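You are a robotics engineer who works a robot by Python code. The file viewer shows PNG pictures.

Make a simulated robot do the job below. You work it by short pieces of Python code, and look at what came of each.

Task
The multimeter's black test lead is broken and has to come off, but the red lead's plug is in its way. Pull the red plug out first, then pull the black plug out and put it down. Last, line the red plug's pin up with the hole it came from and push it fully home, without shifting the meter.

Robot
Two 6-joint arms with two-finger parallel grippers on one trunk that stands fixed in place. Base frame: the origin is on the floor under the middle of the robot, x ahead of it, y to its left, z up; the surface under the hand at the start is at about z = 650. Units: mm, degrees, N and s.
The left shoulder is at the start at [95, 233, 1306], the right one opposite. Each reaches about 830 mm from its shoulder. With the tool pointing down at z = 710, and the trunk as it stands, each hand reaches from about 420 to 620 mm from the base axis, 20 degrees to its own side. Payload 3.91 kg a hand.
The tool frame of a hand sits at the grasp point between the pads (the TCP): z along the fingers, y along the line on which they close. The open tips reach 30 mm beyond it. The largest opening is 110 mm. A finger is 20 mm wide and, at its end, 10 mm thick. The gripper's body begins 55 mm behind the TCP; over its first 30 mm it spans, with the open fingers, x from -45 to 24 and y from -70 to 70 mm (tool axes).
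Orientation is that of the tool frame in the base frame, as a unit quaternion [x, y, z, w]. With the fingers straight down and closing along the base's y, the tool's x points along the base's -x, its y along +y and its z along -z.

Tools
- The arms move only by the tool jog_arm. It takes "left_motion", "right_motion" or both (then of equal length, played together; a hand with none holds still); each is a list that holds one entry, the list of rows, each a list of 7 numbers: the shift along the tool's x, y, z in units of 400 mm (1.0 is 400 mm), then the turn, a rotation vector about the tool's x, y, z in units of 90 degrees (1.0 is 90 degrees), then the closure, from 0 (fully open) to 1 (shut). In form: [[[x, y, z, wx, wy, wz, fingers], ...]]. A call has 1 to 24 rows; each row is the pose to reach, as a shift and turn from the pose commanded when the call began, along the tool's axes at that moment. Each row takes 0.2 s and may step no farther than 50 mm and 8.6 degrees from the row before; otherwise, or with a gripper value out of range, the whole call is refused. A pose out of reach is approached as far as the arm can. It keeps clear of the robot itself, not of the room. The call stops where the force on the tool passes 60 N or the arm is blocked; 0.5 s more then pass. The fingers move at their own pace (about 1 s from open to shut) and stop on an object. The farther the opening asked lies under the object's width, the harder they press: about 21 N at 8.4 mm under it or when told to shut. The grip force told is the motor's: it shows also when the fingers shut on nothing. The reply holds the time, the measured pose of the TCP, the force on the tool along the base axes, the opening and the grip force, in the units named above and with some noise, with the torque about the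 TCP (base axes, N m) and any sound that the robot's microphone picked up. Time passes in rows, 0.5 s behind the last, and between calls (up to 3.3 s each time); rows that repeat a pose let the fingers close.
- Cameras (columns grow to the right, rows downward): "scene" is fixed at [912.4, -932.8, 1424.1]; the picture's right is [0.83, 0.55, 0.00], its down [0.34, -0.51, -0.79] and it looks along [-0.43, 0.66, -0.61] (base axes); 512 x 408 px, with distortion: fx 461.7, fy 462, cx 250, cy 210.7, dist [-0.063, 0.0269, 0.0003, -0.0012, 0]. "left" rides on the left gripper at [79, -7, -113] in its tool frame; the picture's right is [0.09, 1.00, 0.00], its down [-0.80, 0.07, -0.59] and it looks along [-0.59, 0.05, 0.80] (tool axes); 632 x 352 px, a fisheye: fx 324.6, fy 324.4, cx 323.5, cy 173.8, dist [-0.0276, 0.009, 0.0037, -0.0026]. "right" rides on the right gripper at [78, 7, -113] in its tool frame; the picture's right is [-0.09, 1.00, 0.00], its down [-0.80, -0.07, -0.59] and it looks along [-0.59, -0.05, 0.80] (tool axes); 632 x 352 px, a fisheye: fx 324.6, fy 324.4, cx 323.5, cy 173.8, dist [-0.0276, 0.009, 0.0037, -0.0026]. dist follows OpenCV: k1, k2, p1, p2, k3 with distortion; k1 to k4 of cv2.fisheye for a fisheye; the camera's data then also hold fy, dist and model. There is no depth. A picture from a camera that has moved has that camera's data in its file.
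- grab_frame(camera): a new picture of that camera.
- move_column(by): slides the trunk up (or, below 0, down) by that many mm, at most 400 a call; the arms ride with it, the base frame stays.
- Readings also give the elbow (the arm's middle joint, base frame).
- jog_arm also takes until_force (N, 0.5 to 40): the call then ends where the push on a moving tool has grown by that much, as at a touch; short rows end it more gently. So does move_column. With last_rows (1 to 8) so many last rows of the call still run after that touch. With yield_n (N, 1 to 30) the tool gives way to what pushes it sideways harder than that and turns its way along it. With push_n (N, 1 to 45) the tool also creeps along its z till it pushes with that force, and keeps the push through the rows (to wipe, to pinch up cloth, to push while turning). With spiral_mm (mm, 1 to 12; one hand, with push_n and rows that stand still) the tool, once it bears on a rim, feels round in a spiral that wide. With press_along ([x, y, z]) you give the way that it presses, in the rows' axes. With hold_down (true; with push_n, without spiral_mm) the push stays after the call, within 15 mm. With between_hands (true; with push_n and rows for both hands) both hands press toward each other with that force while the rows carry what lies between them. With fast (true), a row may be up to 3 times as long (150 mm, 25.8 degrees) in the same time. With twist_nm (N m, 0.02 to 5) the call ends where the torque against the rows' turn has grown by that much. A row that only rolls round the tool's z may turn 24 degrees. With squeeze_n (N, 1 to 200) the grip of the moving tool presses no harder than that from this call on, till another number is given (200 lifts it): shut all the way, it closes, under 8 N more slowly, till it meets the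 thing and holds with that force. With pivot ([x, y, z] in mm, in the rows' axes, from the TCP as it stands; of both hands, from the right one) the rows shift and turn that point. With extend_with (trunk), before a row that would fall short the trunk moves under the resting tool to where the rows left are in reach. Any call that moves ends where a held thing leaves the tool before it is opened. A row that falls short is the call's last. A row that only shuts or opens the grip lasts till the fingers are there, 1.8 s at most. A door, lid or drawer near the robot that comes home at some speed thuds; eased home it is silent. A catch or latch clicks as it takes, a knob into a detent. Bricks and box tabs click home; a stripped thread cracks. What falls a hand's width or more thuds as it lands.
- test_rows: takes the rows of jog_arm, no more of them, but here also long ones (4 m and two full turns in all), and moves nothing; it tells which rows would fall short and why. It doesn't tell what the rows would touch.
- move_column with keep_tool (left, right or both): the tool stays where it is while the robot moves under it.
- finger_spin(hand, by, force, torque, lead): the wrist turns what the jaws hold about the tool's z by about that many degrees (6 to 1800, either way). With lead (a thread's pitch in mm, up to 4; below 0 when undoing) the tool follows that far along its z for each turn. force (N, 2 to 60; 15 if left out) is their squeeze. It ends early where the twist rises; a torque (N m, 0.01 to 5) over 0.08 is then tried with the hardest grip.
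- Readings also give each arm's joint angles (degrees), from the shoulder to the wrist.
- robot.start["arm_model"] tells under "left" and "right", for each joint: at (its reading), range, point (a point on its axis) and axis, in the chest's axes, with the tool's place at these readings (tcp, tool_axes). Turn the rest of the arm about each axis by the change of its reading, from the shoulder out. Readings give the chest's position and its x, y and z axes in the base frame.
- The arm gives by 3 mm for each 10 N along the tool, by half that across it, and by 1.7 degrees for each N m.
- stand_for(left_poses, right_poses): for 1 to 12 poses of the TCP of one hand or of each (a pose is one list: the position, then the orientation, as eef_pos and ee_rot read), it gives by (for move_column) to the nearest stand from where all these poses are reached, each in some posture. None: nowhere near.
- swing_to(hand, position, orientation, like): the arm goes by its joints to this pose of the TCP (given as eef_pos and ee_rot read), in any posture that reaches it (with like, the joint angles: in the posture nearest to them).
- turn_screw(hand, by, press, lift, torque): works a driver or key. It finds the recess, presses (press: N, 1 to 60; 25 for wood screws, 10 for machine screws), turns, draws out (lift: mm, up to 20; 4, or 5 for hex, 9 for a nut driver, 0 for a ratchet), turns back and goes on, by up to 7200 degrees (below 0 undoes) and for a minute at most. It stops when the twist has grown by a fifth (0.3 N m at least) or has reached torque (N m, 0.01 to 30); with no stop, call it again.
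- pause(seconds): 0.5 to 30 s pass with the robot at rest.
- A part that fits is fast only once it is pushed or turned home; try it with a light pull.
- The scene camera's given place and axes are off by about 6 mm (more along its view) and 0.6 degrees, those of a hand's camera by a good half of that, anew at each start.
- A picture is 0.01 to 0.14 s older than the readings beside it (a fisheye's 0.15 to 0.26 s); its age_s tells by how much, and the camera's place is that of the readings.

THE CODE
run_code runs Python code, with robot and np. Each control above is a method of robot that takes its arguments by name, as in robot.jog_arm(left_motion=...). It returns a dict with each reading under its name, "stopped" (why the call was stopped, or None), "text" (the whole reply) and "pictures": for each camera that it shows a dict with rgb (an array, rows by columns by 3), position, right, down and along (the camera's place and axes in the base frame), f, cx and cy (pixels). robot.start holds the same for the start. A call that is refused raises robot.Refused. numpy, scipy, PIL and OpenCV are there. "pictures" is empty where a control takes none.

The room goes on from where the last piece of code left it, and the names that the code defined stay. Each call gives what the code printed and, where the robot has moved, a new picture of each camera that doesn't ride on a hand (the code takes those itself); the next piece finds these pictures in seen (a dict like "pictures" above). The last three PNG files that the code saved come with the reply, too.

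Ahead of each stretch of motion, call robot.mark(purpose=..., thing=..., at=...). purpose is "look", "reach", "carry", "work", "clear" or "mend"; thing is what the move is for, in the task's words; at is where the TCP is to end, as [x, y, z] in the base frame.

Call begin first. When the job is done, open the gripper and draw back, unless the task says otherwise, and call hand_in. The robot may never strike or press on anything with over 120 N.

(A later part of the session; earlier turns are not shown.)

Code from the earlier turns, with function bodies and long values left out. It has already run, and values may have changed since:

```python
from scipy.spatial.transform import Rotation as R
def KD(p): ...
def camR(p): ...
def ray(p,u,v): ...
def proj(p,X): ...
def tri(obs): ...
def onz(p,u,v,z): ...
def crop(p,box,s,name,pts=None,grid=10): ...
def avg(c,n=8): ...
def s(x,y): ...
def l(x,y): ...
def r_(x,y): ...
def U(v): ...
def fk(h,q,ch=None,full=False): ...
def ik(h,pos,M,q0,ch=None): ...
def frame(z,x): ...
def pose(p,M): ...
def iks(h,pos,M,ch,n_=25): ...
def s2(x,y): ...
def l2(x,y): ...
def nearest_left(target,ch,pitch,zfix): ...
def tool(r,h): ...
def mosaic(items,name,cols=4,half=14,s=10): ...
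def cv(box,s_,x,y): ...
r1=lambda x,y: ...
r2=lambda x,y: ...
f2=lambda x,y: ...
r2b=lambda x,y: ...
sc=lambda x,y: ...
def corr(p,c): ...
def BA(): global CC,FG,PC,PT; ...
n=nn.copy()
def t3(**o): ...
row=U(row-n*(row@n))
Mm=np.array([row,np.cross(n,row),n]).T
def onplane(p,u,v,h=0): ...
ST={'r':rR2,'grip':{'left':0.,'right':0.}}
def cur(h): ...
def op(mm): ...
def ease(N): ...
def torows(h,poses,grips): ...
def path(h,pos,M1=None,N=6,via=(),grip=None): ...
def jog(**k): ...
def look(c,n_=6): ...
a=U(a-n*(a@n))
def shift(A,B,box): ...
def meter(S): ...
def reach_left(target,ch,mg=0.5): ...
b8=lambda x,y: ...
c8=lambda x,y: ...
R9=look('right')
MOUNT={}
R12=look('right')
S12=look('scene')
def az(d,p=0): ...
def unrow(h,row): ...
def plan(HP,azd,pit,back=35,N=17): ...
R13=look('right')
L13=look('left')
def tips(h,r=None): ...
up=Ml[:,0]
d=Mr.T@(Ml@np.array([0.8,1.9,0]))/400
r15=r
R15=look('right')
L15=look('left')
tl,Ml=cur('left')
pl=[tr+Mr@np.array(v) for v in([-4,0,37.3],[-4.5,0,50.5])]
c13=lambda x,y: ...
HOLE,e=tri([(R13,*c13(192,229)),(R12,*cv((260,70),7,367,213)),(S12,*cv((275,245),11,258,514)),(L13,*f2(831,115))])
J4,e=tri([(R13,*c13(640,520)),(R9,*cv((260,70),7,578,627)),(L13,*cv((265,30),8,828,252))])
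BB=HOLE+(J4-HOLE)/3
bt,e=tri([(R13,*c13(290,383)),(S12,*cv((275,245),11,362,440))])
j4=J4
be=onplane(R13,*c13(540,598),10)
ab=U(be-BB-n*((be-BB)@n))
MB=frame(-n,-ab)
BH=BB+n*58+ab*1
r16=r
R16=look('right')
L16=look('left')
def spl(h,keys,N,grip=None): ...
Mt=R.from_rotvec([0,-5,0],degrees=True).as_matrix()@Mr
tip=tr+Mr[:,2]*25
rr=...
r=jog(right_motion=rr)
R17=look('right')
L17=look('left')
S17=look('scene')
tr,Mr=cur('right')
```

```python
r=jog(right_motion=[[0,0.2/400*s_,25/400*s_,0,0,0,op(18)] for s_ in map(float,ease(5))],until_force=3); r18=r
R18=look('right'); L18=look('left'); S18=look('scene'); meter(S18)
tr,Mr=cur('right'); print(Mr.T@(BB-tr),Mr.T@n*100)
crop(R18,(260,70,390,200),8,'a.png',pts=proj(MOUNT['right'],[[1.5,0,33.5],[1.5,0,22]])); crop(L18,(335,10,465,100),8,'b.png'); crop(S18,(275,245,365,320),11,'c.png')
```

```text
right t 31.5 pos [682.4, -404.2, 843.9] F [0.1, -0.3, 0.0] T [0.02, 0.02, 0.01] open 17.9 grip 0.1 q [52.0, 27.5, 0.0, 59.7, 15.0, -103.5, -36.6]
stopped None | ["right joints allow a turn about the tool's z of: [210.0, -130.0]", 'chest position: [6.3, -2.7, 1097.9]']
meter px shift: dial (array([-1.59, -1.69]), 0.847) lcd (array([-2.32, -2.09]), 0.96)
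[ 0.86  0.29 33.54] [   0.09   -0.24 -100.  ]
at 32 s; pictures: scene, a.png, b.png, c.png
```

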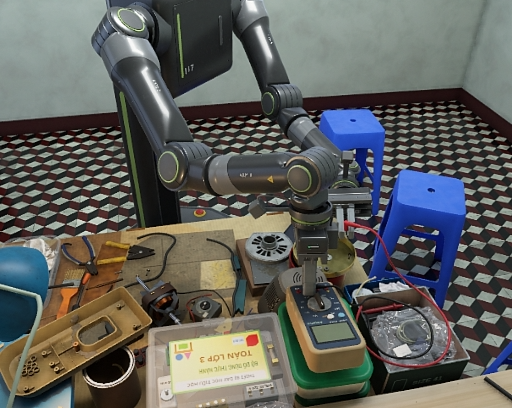

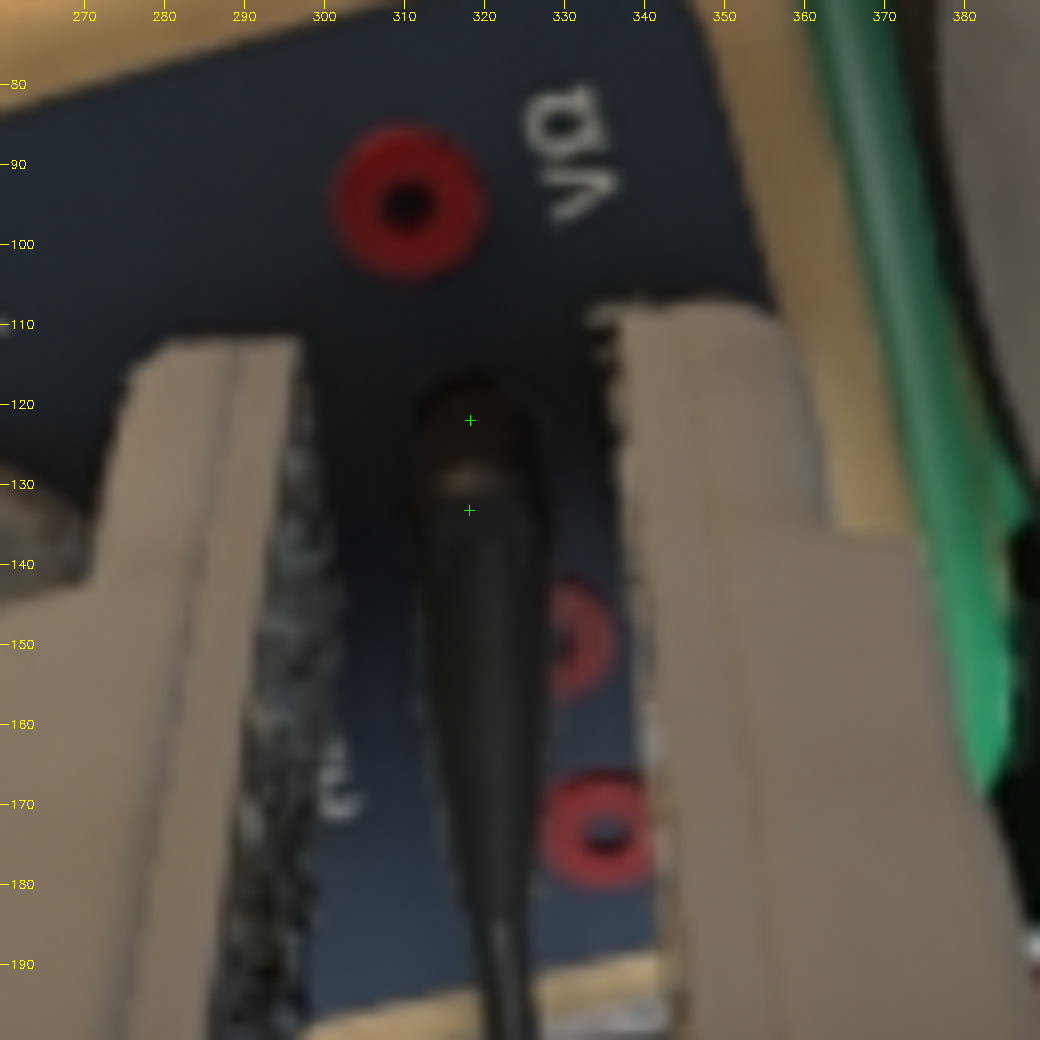

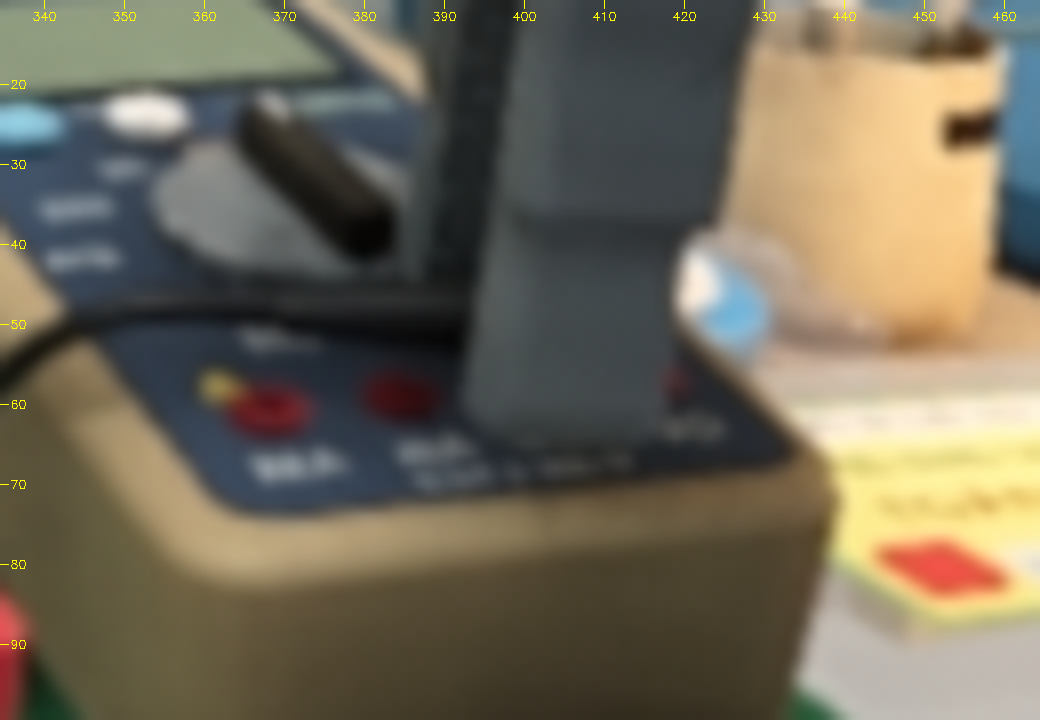

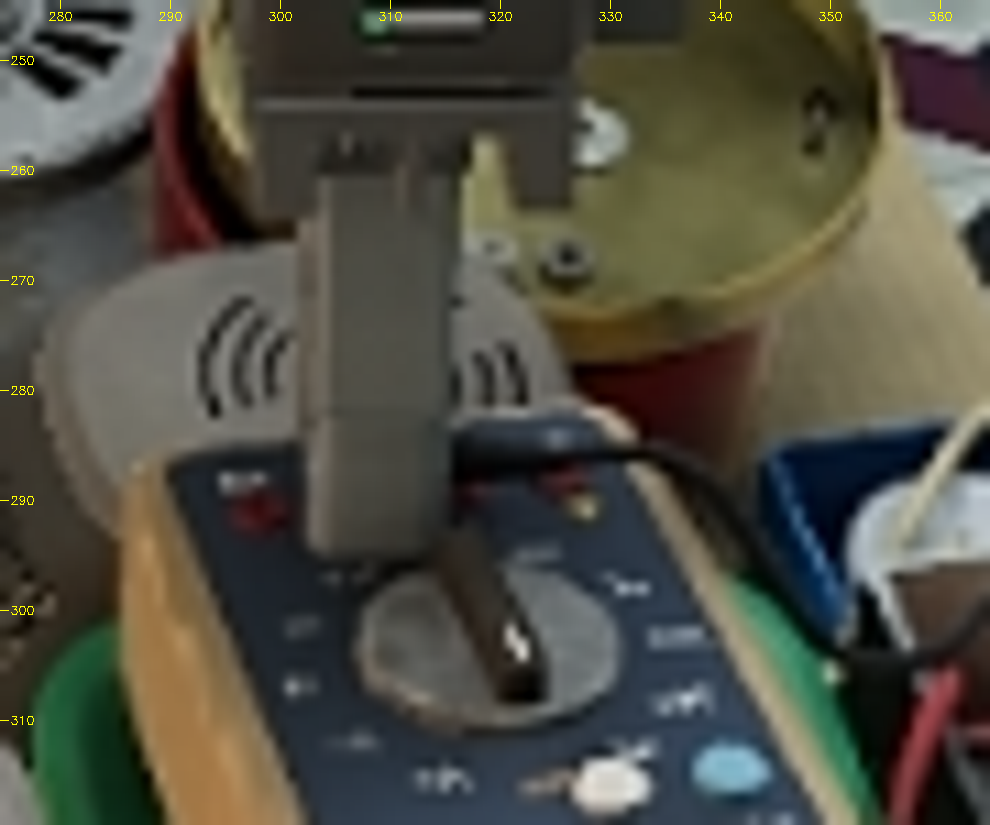

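```python
r=jog(right_motion=[[0,0.6/400,0,0,0,0,1.0]]); r19=r
R19=look('right'); L19=look('left')
tr,Mr=cur('right')
def about(h,P0,d,rv,N,grip=1.0):
    t,M=cur(h); out=[]
    for s_ in ease(N):
        Q=R.from_rotvec(np.array(rv)*s_,degrees=True).as_matrix(); out.append((P0+d*s_+Q@(t-P0),Q@M))
    return torows(h,out,[grip]*N)
if 6<r['right_opening']<10:
    robot.mark(purpose='work',thing='black plug',at=[float(v) for v in tr+n*28])
    r=jog(right_motion=about('right',BB,n*5.5-Mm[:,1]*3,-2.5*row,4),until_force=10)
r20=r; R20=look('right'); L20=look('left'); S20=look('scene'); meter(S20)
crop(R20,(260,70,390,200),8,'a.png'); crop(L20,(295,0,465,130),6,'b.png'); crop(S20,(275,250,385,385),7,'c.png')
print('left cam shift of meter',shift(L19,L20,(350,55,390,120)),shift(L19,L20,(305,5,385,40)))
```

```text
right t 32.2 pos [682.4, -403.8, 843.8] F [-0.3, 0.5, 0.5] T [0.03, -0.04, -0.05] open 8.2 grip 21.0 q [52.0, 27.5, 0.0, 59.7, 15.2, -103.4, -37.0]
stopped None | ["right joints allow a turn about the tool's z of: [210.0, -130.0]", 'chest position: [6.2, -2.6, 1097.9]']
right t 33.5 pos [683.7, -403.5, 849.4] F [0.7, -1.2, -2.8] T [0.14, 0.11, -0.06] open 8.3 grip 21.0 q [51.2, 27.2, 0.0, 62.4, 13.5, -103.4, -36.2]
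stopped None | ["right joints allow a turn about the tool's z of: [210.0, -130.0]", 'chest position: [6.0, -3.3, 1098.2]']
meter px shift: dial (array([-0.33, -1.75]), 0.868) lcd (array([-0.37, -0.98]), 0.935)
left cam shift of meter (array([ 0.32, -5.16]), 0.908) (array([-1.39, -1.24]), 0.904)
at 34 s; pictures: scene, a.png, b.png, c.png
```

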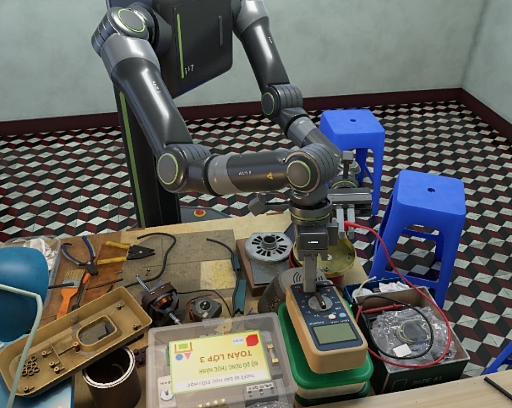

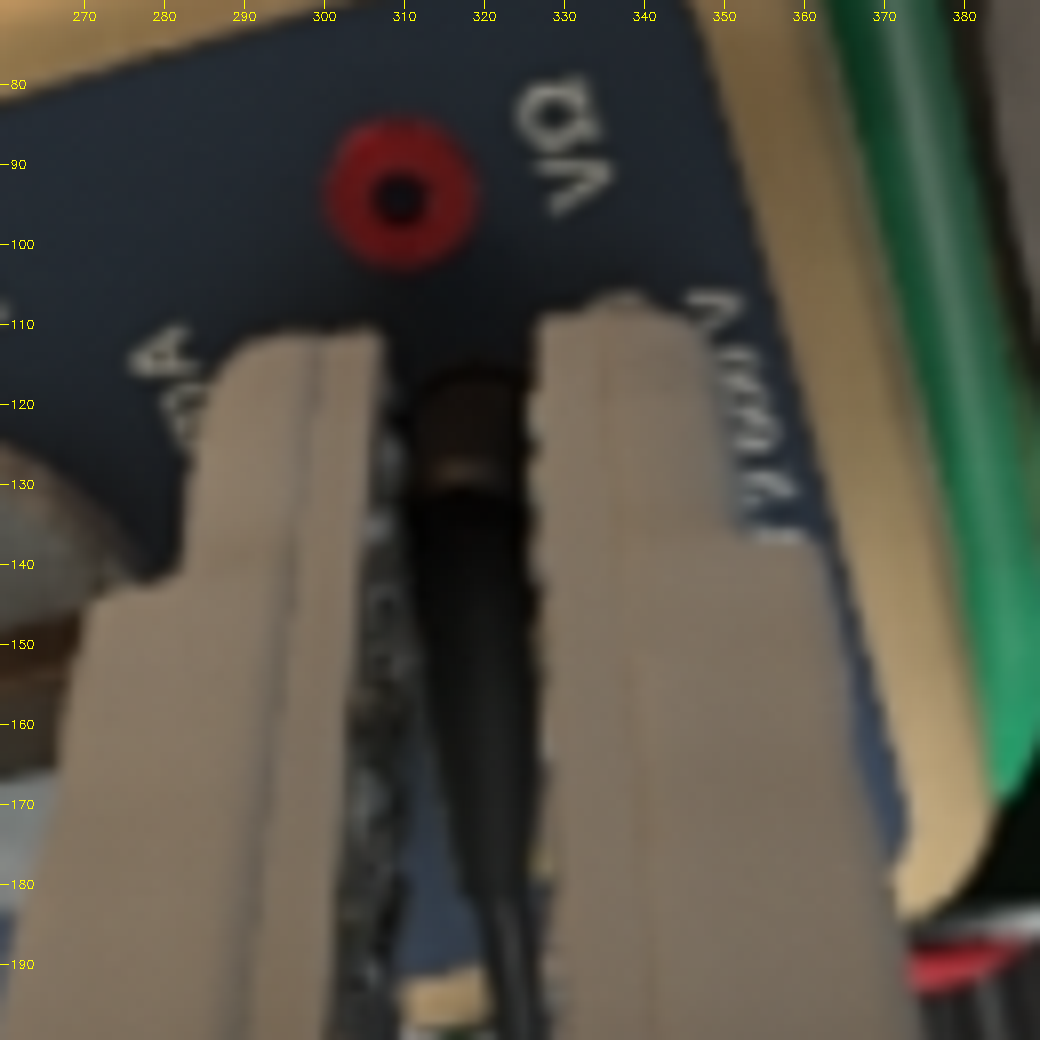

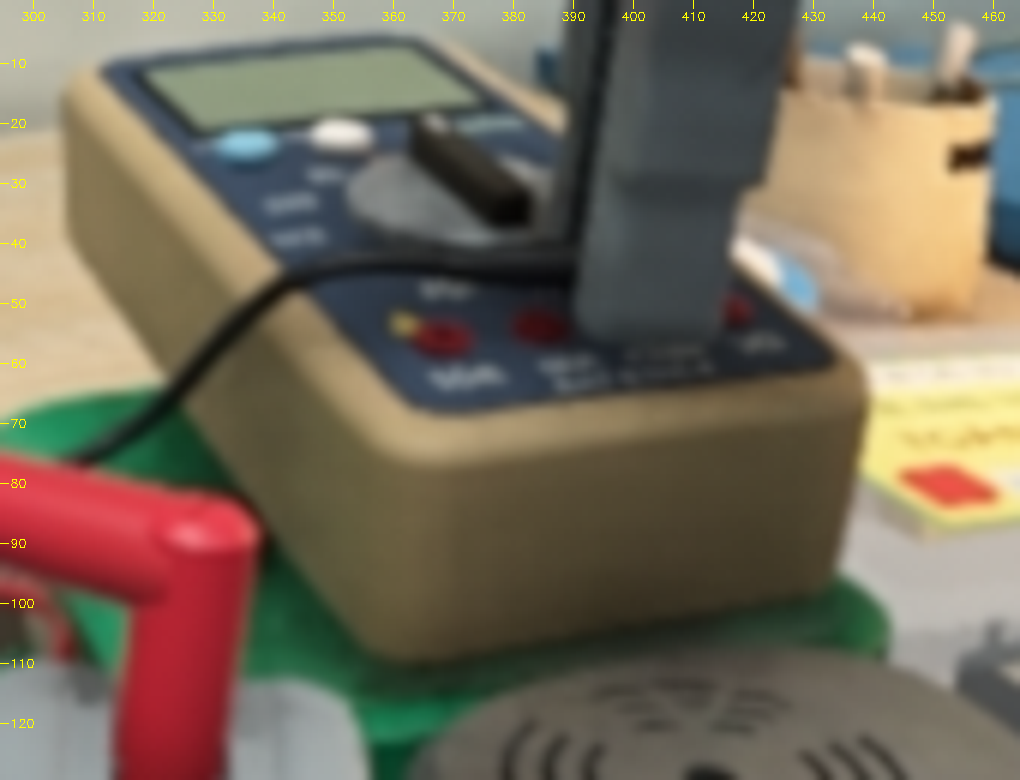

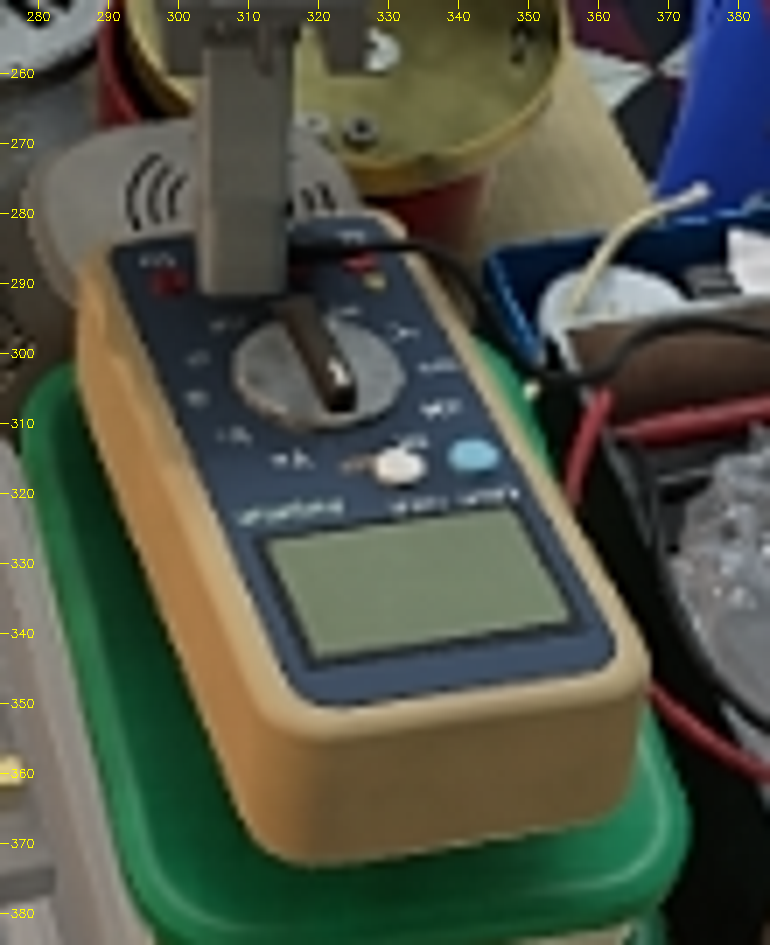

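```python
tr,Mr=cur('right'); P0=tr+Mr@np.array([1,0,33.5])
r=jog(right_motion=about('right',P0,n*1.5-Mm[:,1]*1.2,-2.0*row,3),until_force=10)
r21=r; R21=look('right'); L21=look('left'); S21=look('scene'); meter(S21)
crop(R21,(260,70,390,200),8,'a.png'); crop(L21,(295,0,465,130),6,'b.png'); crop(S21,(275,250,385,385),7,'c.png')
print('left cam shift of meter',shift(L19,L21,(350,55,390,120)),shift(L19,L21,(305,5,385,40)))
```

```text
right t 34.4 pos [683.2, -404.4, 851.2] F [0.2, 0.8, 0.0] T [-0.02, -0.07, 0.02] open 8.1 grip 20.1 q [50.4, 26.9, 0.0, 64.3, 11.9, -103.2, -36.2]
stopped None | ["right joints allow a turn about the tool's z of: [200.0, -130.0]", 'chest position: [5.5, -2.8, 1098.2]', 'heard: pop']
meter px shift: dial (array([-1.74, -2.2 ]), 0.865) lcd (array([-1.97, -2.58]), 0.956)
left cam shift of meter (array([1.38, 0.19]), 0.988) (array([-0.15,  0.03]), 0.982)
at 34 s; pictures: scene, a.png, b.png, c.png
```

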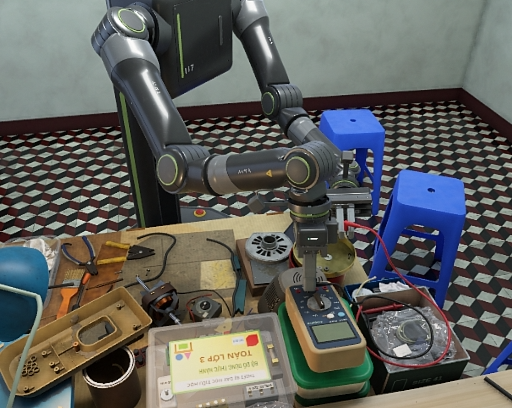

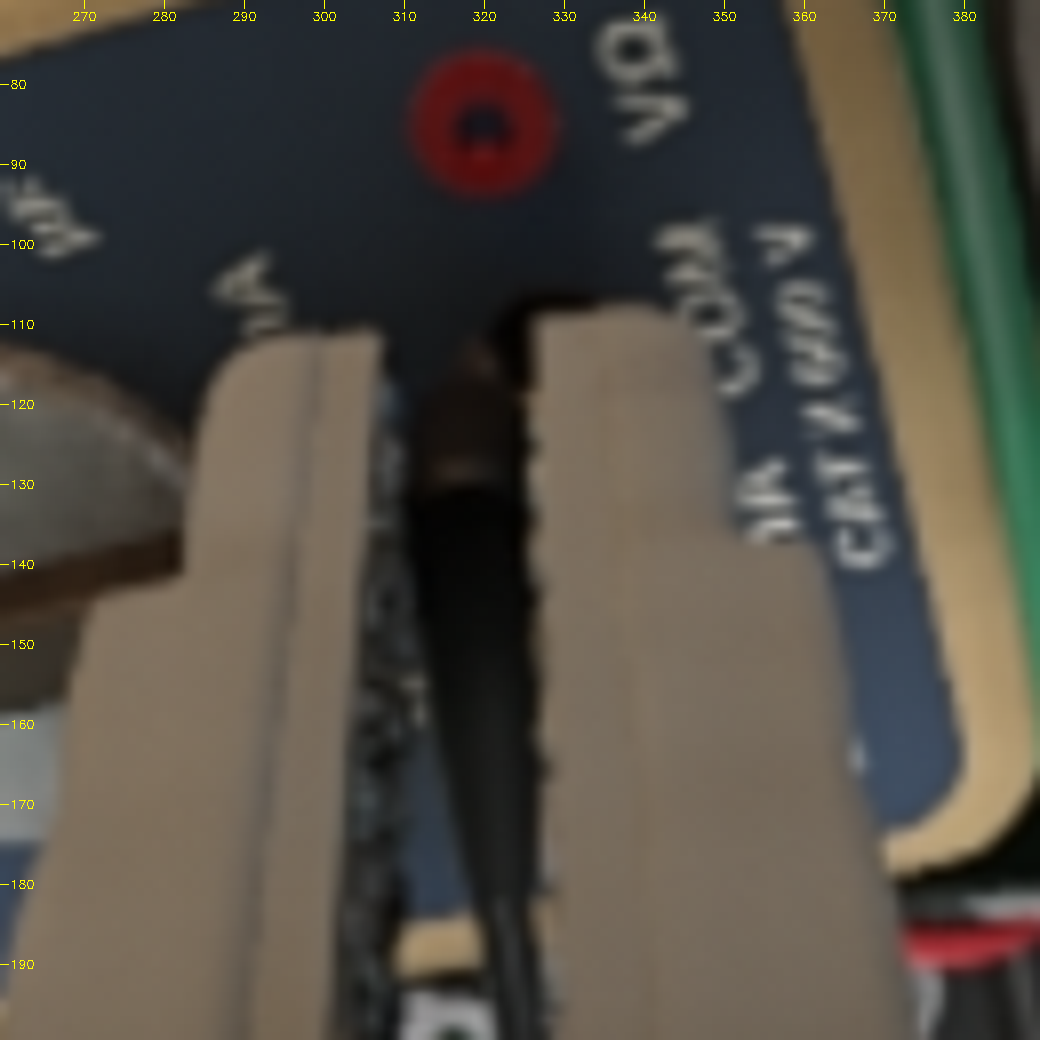

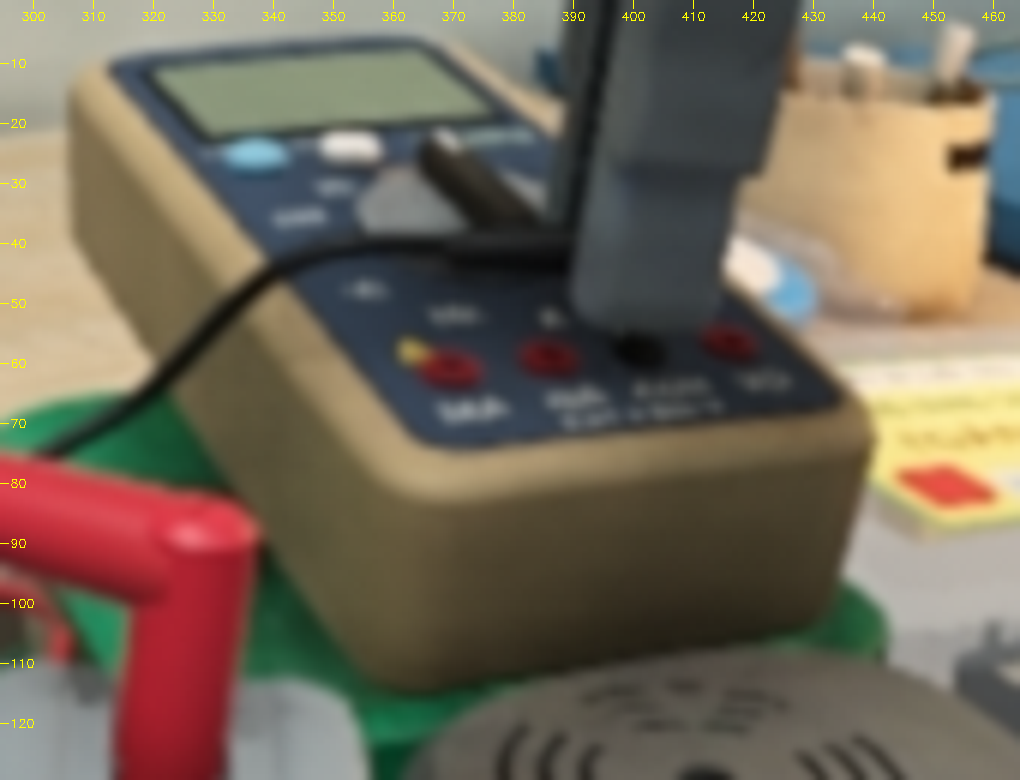

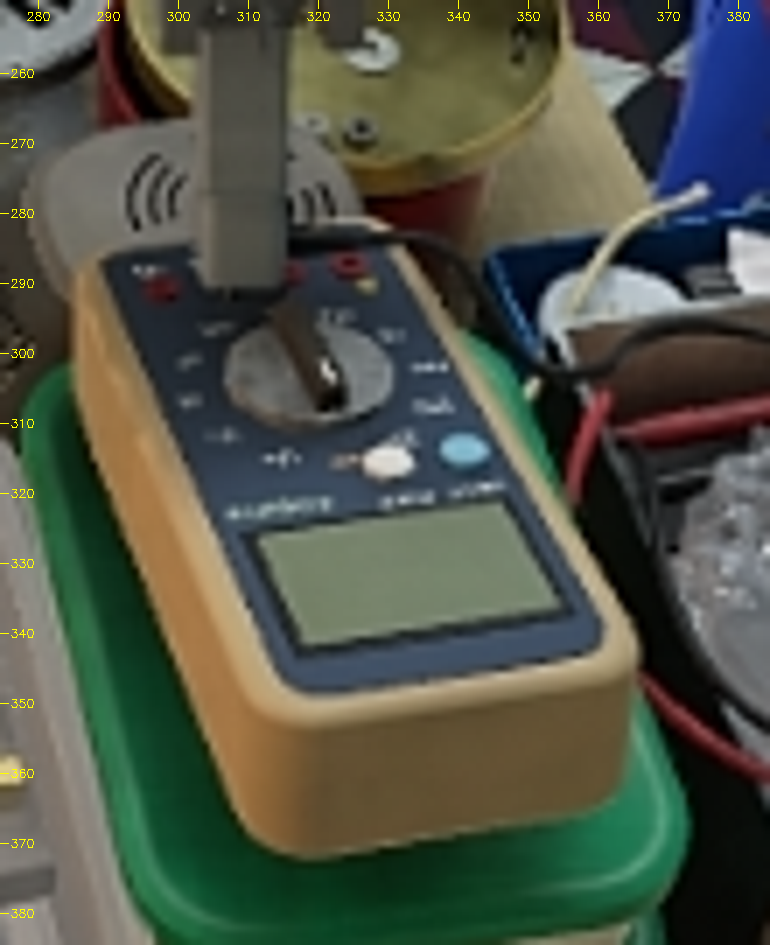

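```python
out=np.array([onz(PC['R2'],*f2(*q),771) for q in [(860,55),(930,85),(950,170),(930,240),(850,255),(790,210),(778,130),(800,75)]]); print(out[:,:2].round().tolist())
tr,Mr=cur('right')
MP=frame([0.12,0.02,-1],-az(10)); SP=np.array([655,-343,771.]); PP=SP-MP@np.array([1,0,46.5])
PP0=PP+[0,0,10]
rr=spl('right',[(.22,tr+n*24,Mr),(.62,np.array([655,-356,868.]),R.from_matrix([Mr,MP,MP]).mean().as_matrix()),(.8,PP0+[0,-1,22],MP),(1,PP0,MP)],14)
for x in rr:
    p,m=unrow('right',x); tp=p+m@[1,0,46.5]; print(tp.round(),(Mm.T@(tp-J4)).round())
tt=robot.test_rows(right_motion=[rr])['text']; print(tt)
if 'every row' in tt:
    robot.mark(purpose='carry',thing='black plug',at=[float(v) for v in PP])
    r=jog(right_motion=rr); r22=r
    R22=look('right'); L22=look('left'); S22=look('scene'); meter(S22)
    crop(R22,(0,0,632,352),2,'a.png',grid=50,pts=proj(R22,[SP])); crop(L22,(180,0,520,200),4,'b.png',grid=20,pts=proj(L22,[SP])); crop(S22,(260,200,470,400),5,'c.png',grid=20)
```

```text
[[616.0, -378.0], [611.0, -349.0], [636.0, -323.0], [666.0, -310.0], [692.0, -335.0], [687.0, -368.0], [659.0, -389.0], [634.0, -393.0]]
[ 692. -415.  813.] [-33.  -7.   0.]
[ 691. -414.  821.] [-33.  -8.   8.]
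[ 690. -412.  828.] [-33.  -8.  16.]
[ 687. -410.  830.] [-32.  -5.  18.]
[ 683. -403.  829.] [-31.   4.  19.]
[ 676. -390.  828.] [-27.  18.  21.]
[ 668. -375.  826.] [-23.  34.  22.]
[ 662. -363.  823.] [-18.  47.  23.]
[ 658. -353.  818.] [-15.  58.  20.]
[ 655. -346.  808.] [-11.  67.  12.]
[ 655. -344.  799.] [-10.  71.   4.]
[ 655. -343.  792.] [-10.  73.  -3.]
[ 655. -343.  786.] [-10.  74.  -9.]
[ 655. -343.  781.] [-10.  75. -14.]
every row is in reach
right t 37.6 pos [650.6, -343.2, 826.2] F [-0.8, -0.6, 0.1] T [-0.01, -0.03, 0.0] open 8.1 grip 20.7 q [46.3, 25.2, 0.0, 70.3, 25.4, -109.7, -6.9]
stopped None | ["right joints allow a turn about the tool's z of: [180.0, -160.0]", 'chest position: [4.7, -2.5, 1098.5]']
meter px shift: dial (array([-1.63, -2.29]), 0.953) lcd (array([-1.97, -2.6 ]), 0.957)
at 38 s; pictures: scene, a.png, b.png, c.png
```

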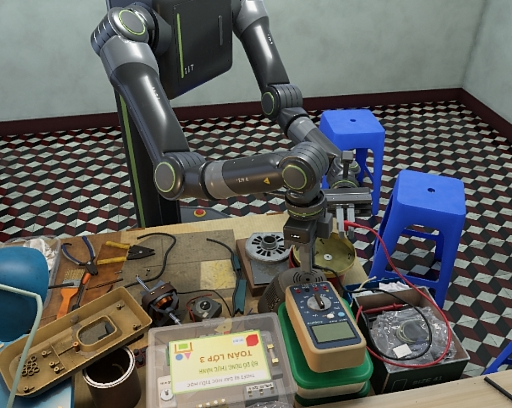

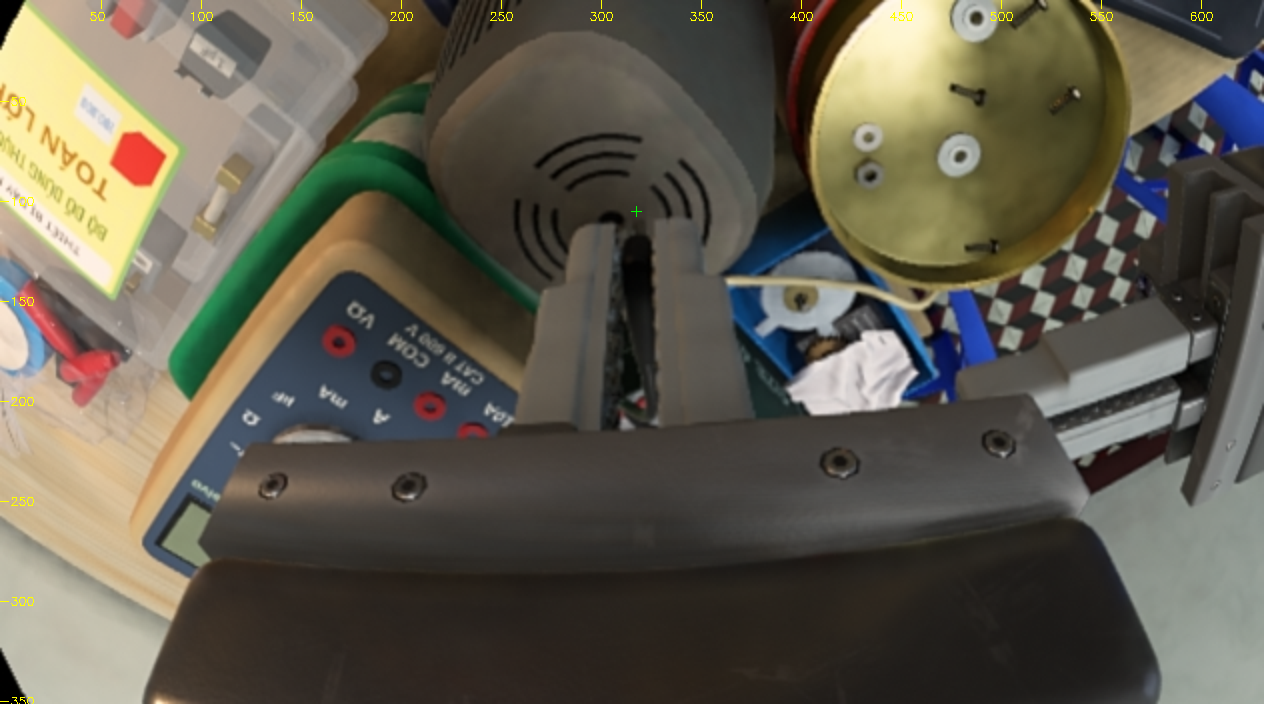

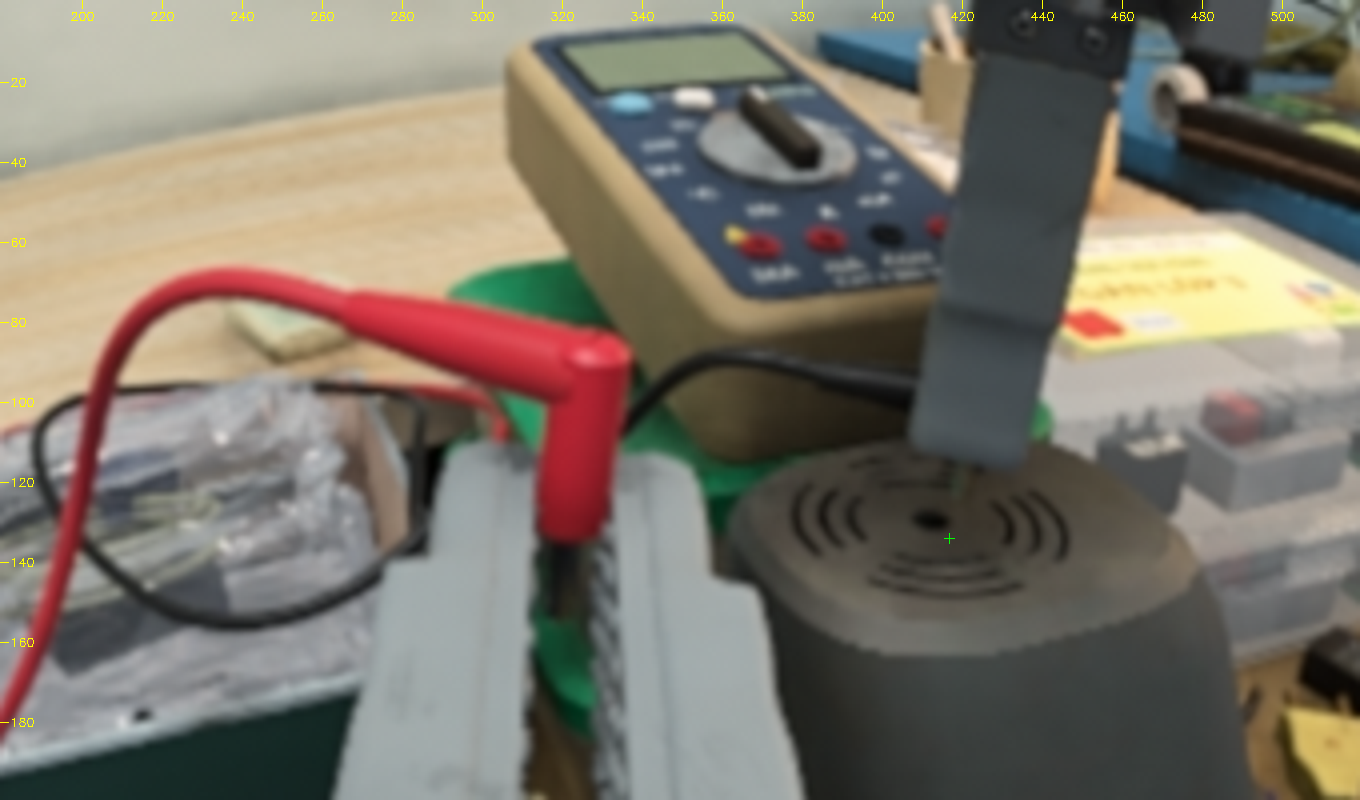

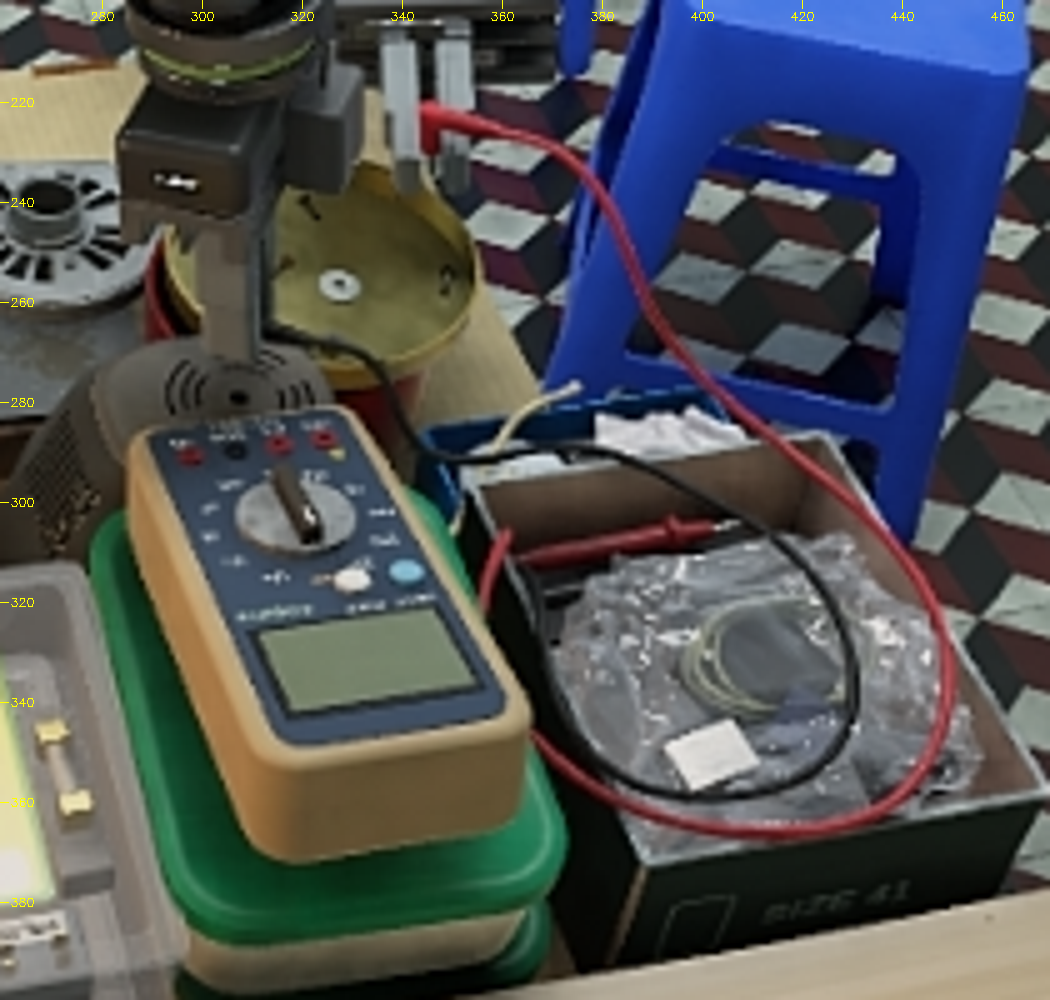

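```python
tr,Mr=cur('right')
r=jog(right_motion=path('right',tr+[-2,0,-11.5],N=4),until_force=2)
L23=look('left')
robot.mark(purpose='clear',thing='black plug',at=[float(v) for v in cur('right')[0]+[0,0,45]])
r=jog(right_motion=[[0,0,0,0,0,0,op(24)]])
R24=look('right'); L24=look('left'); S24=look('scene')
crop(L23,(330,60,490,180),6,'a.png'); crop(L24,(330,60,490,180),6,'b.png'); crop(R24,(240,50,410,200),6,'c.png')
```

```text
right t 38.9 pos [647.3, -342.5, 815.5] F [-0.4, -0.5, -0.8] T [-0.03, -0.01, -0.02] open 8.1 grip 21.2 q [45.2, 24.9, 0.0, 70.3, 25.1, -108.6, -7.1]
stopped None | ["right joints allow a turn about the tool's z of: [180.0, -160.0]", 'chest position: [4.7, -2.5, 1098.5]']
right t 39.4 pos [647.3, -343.5, 815.5] F [0.6, 0.3, -0.8] T [-0.03, 0.0, -0.01] open 23.8 grip 0.0 q [45.2, 24.8, 0.0, 70.3, 25.1, -108.6, -6.7]
stopped None | ["right joints allow a turn about the tool's z of: [180.0, -160.0]", 'chest position: [4.7, -2.5, 1098.5]']
at 40 s; pictures: scene, a.png, b.png, c.png
```

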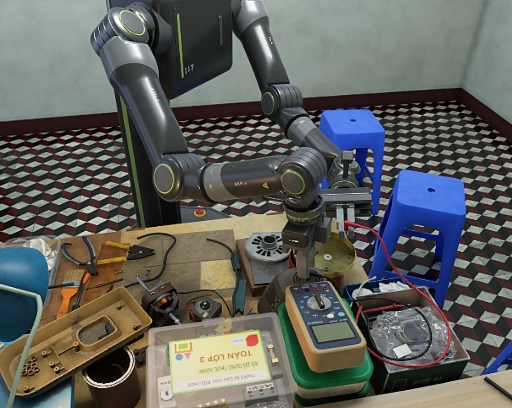

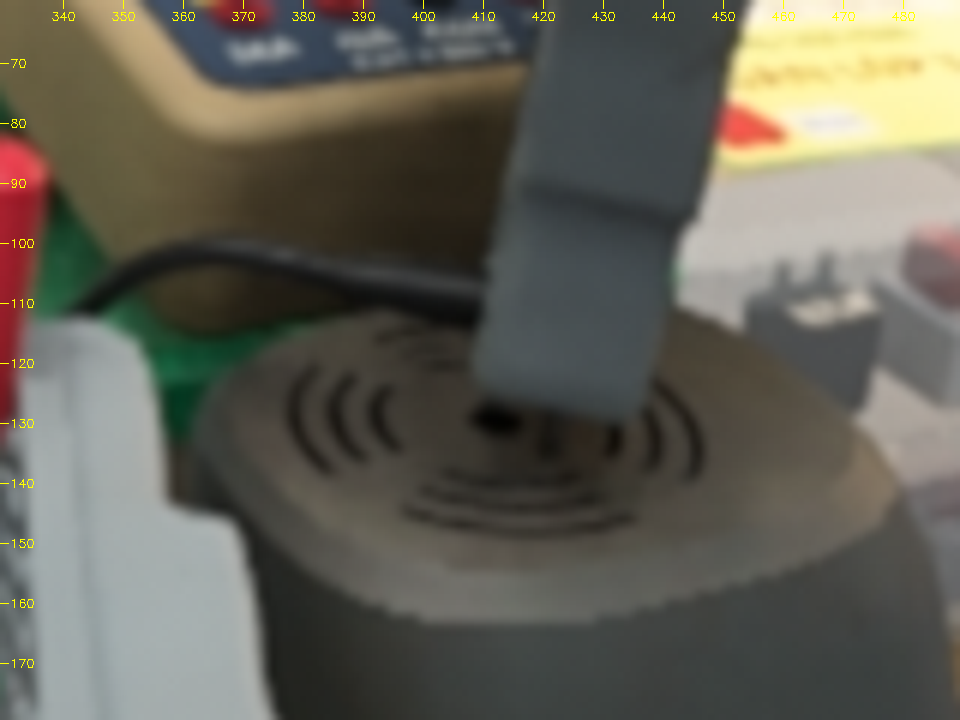

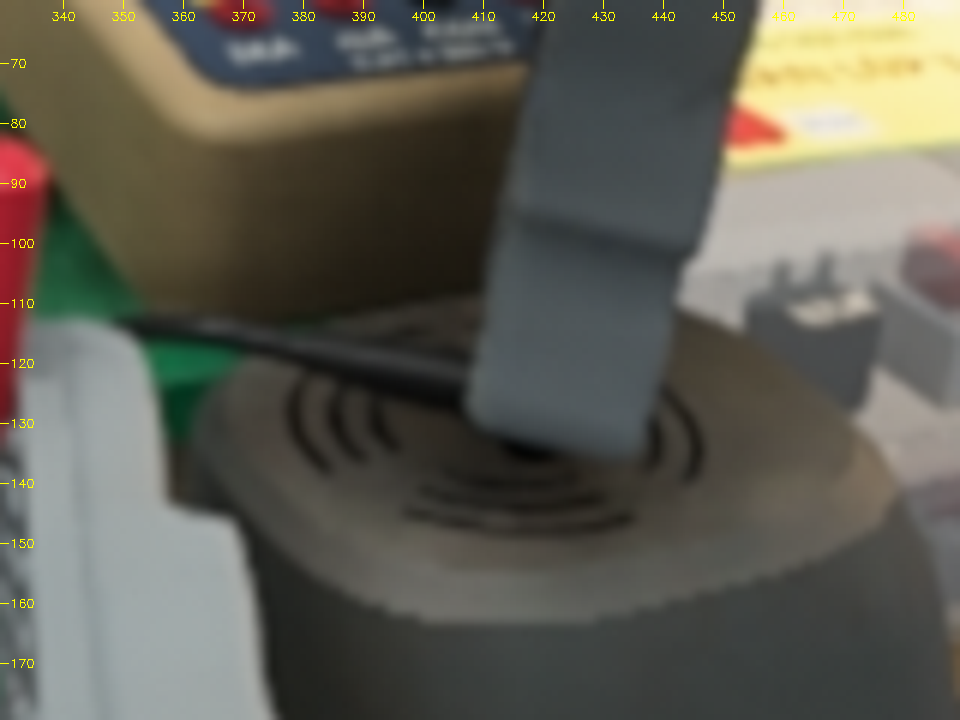

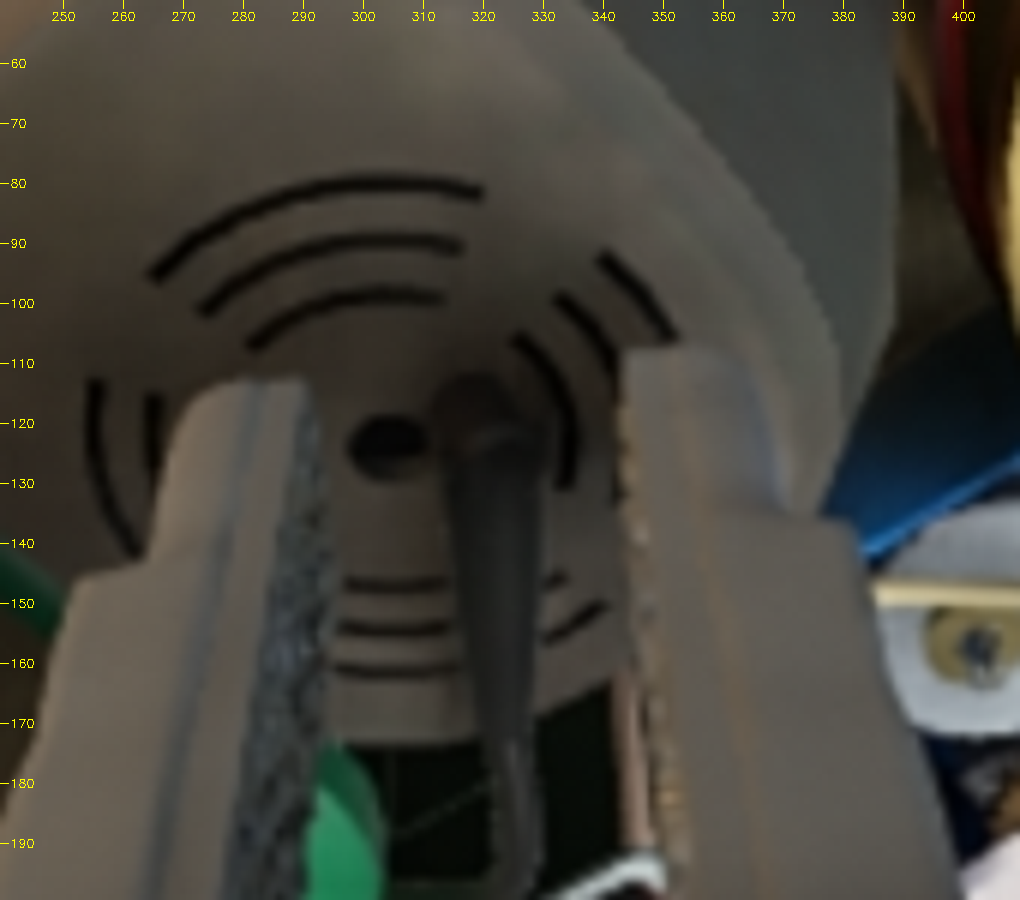

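```python
tr,Mr=cur('right'); t16,M16=tool(r16,'right'); t15,_=tool(r15,'right')
PG=(t15+t16)/2-M16[:,0]*4.5
Mt=R.from_rotvec([0,-4,0],degrees=True).as_matrix()@M16
PGh=PG+M16[:,2]*25-M16[:,2]*24-Mt[:,2]*25
rr=spl('right',[(.22,tr-Mr[:,2]*28,Mr),(.6,np.array([655,-300,884.]),R.from_matrix([Mr,Mt,Mt]).mean().as_matrix()),(1,PGh,Mt)],10)
for x in rr:
    p,m=unrow('right',x); print((p+m@[0,0,30]).round(),end=' ')
tt=robot.test_rows(right_motion=[rr])['text']; print(tt)
if 'every row' in tt:
    robot.mark(purpose='reach',thing='red plug',at=[float(v) for v in PG])
    r=jog(right_motion=rr); r25=r; print(r['left_eef_pos'],r['left_opening'])
    R25=look('right'); L25=look('left'); S25=look('scene'); meter(S25)
    tl,Ml=cur('left'); pl=[tl+Ml@np.array(v) for v in ([4.5,.3,19.3],[27.5,.3,19.3])]
    crop(R25,(0,0,632,352),2,'a.png',grid=50,pts=proj(R25,pl)); crop(L25,(180,0,520,200),4,'b.png',grid=20,pts=proj(L25,pl+tips('right'))); crop(R25,(260,70,390,200),8,'c.png',pts=proj(R25,pl))
```

```text
[ 649. -343.  794.] [ 648. -343.  805.] [ 648. -343.  818.] [ 651. -332.  834.] [ 656. -313.  849.] [ 661. -295.  855.] [ 665. -278.  856.] [ 669. -262.  856.] [ 672. -248.  857.] [ 675. -237.  857.] every row is in reach
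right t 42.0 pos [668.6, -240.2, 885.9] F [-0.3, 0.2, 0.3] T [0.01, 0.02, -0.02] open 23.8 grip 0.0 q [52.8, 15.9, 0.0, 75.0, 21.6, -114.3, 8.7]
stopped None | ["right joints allow a turn about the tool's z of: [160.0, -180.0]", 'chest position: [5.2, -0.5, 1098.0]']
[671.2, -217.0, 822.0] 7.2
meter px shift: dial (array([-1.64, -2.31]), 0.956) lcd (array([-1.98, -2.59]), 0.957)
at 42 s; pictures: scene, a.png, b.png, c.png
```

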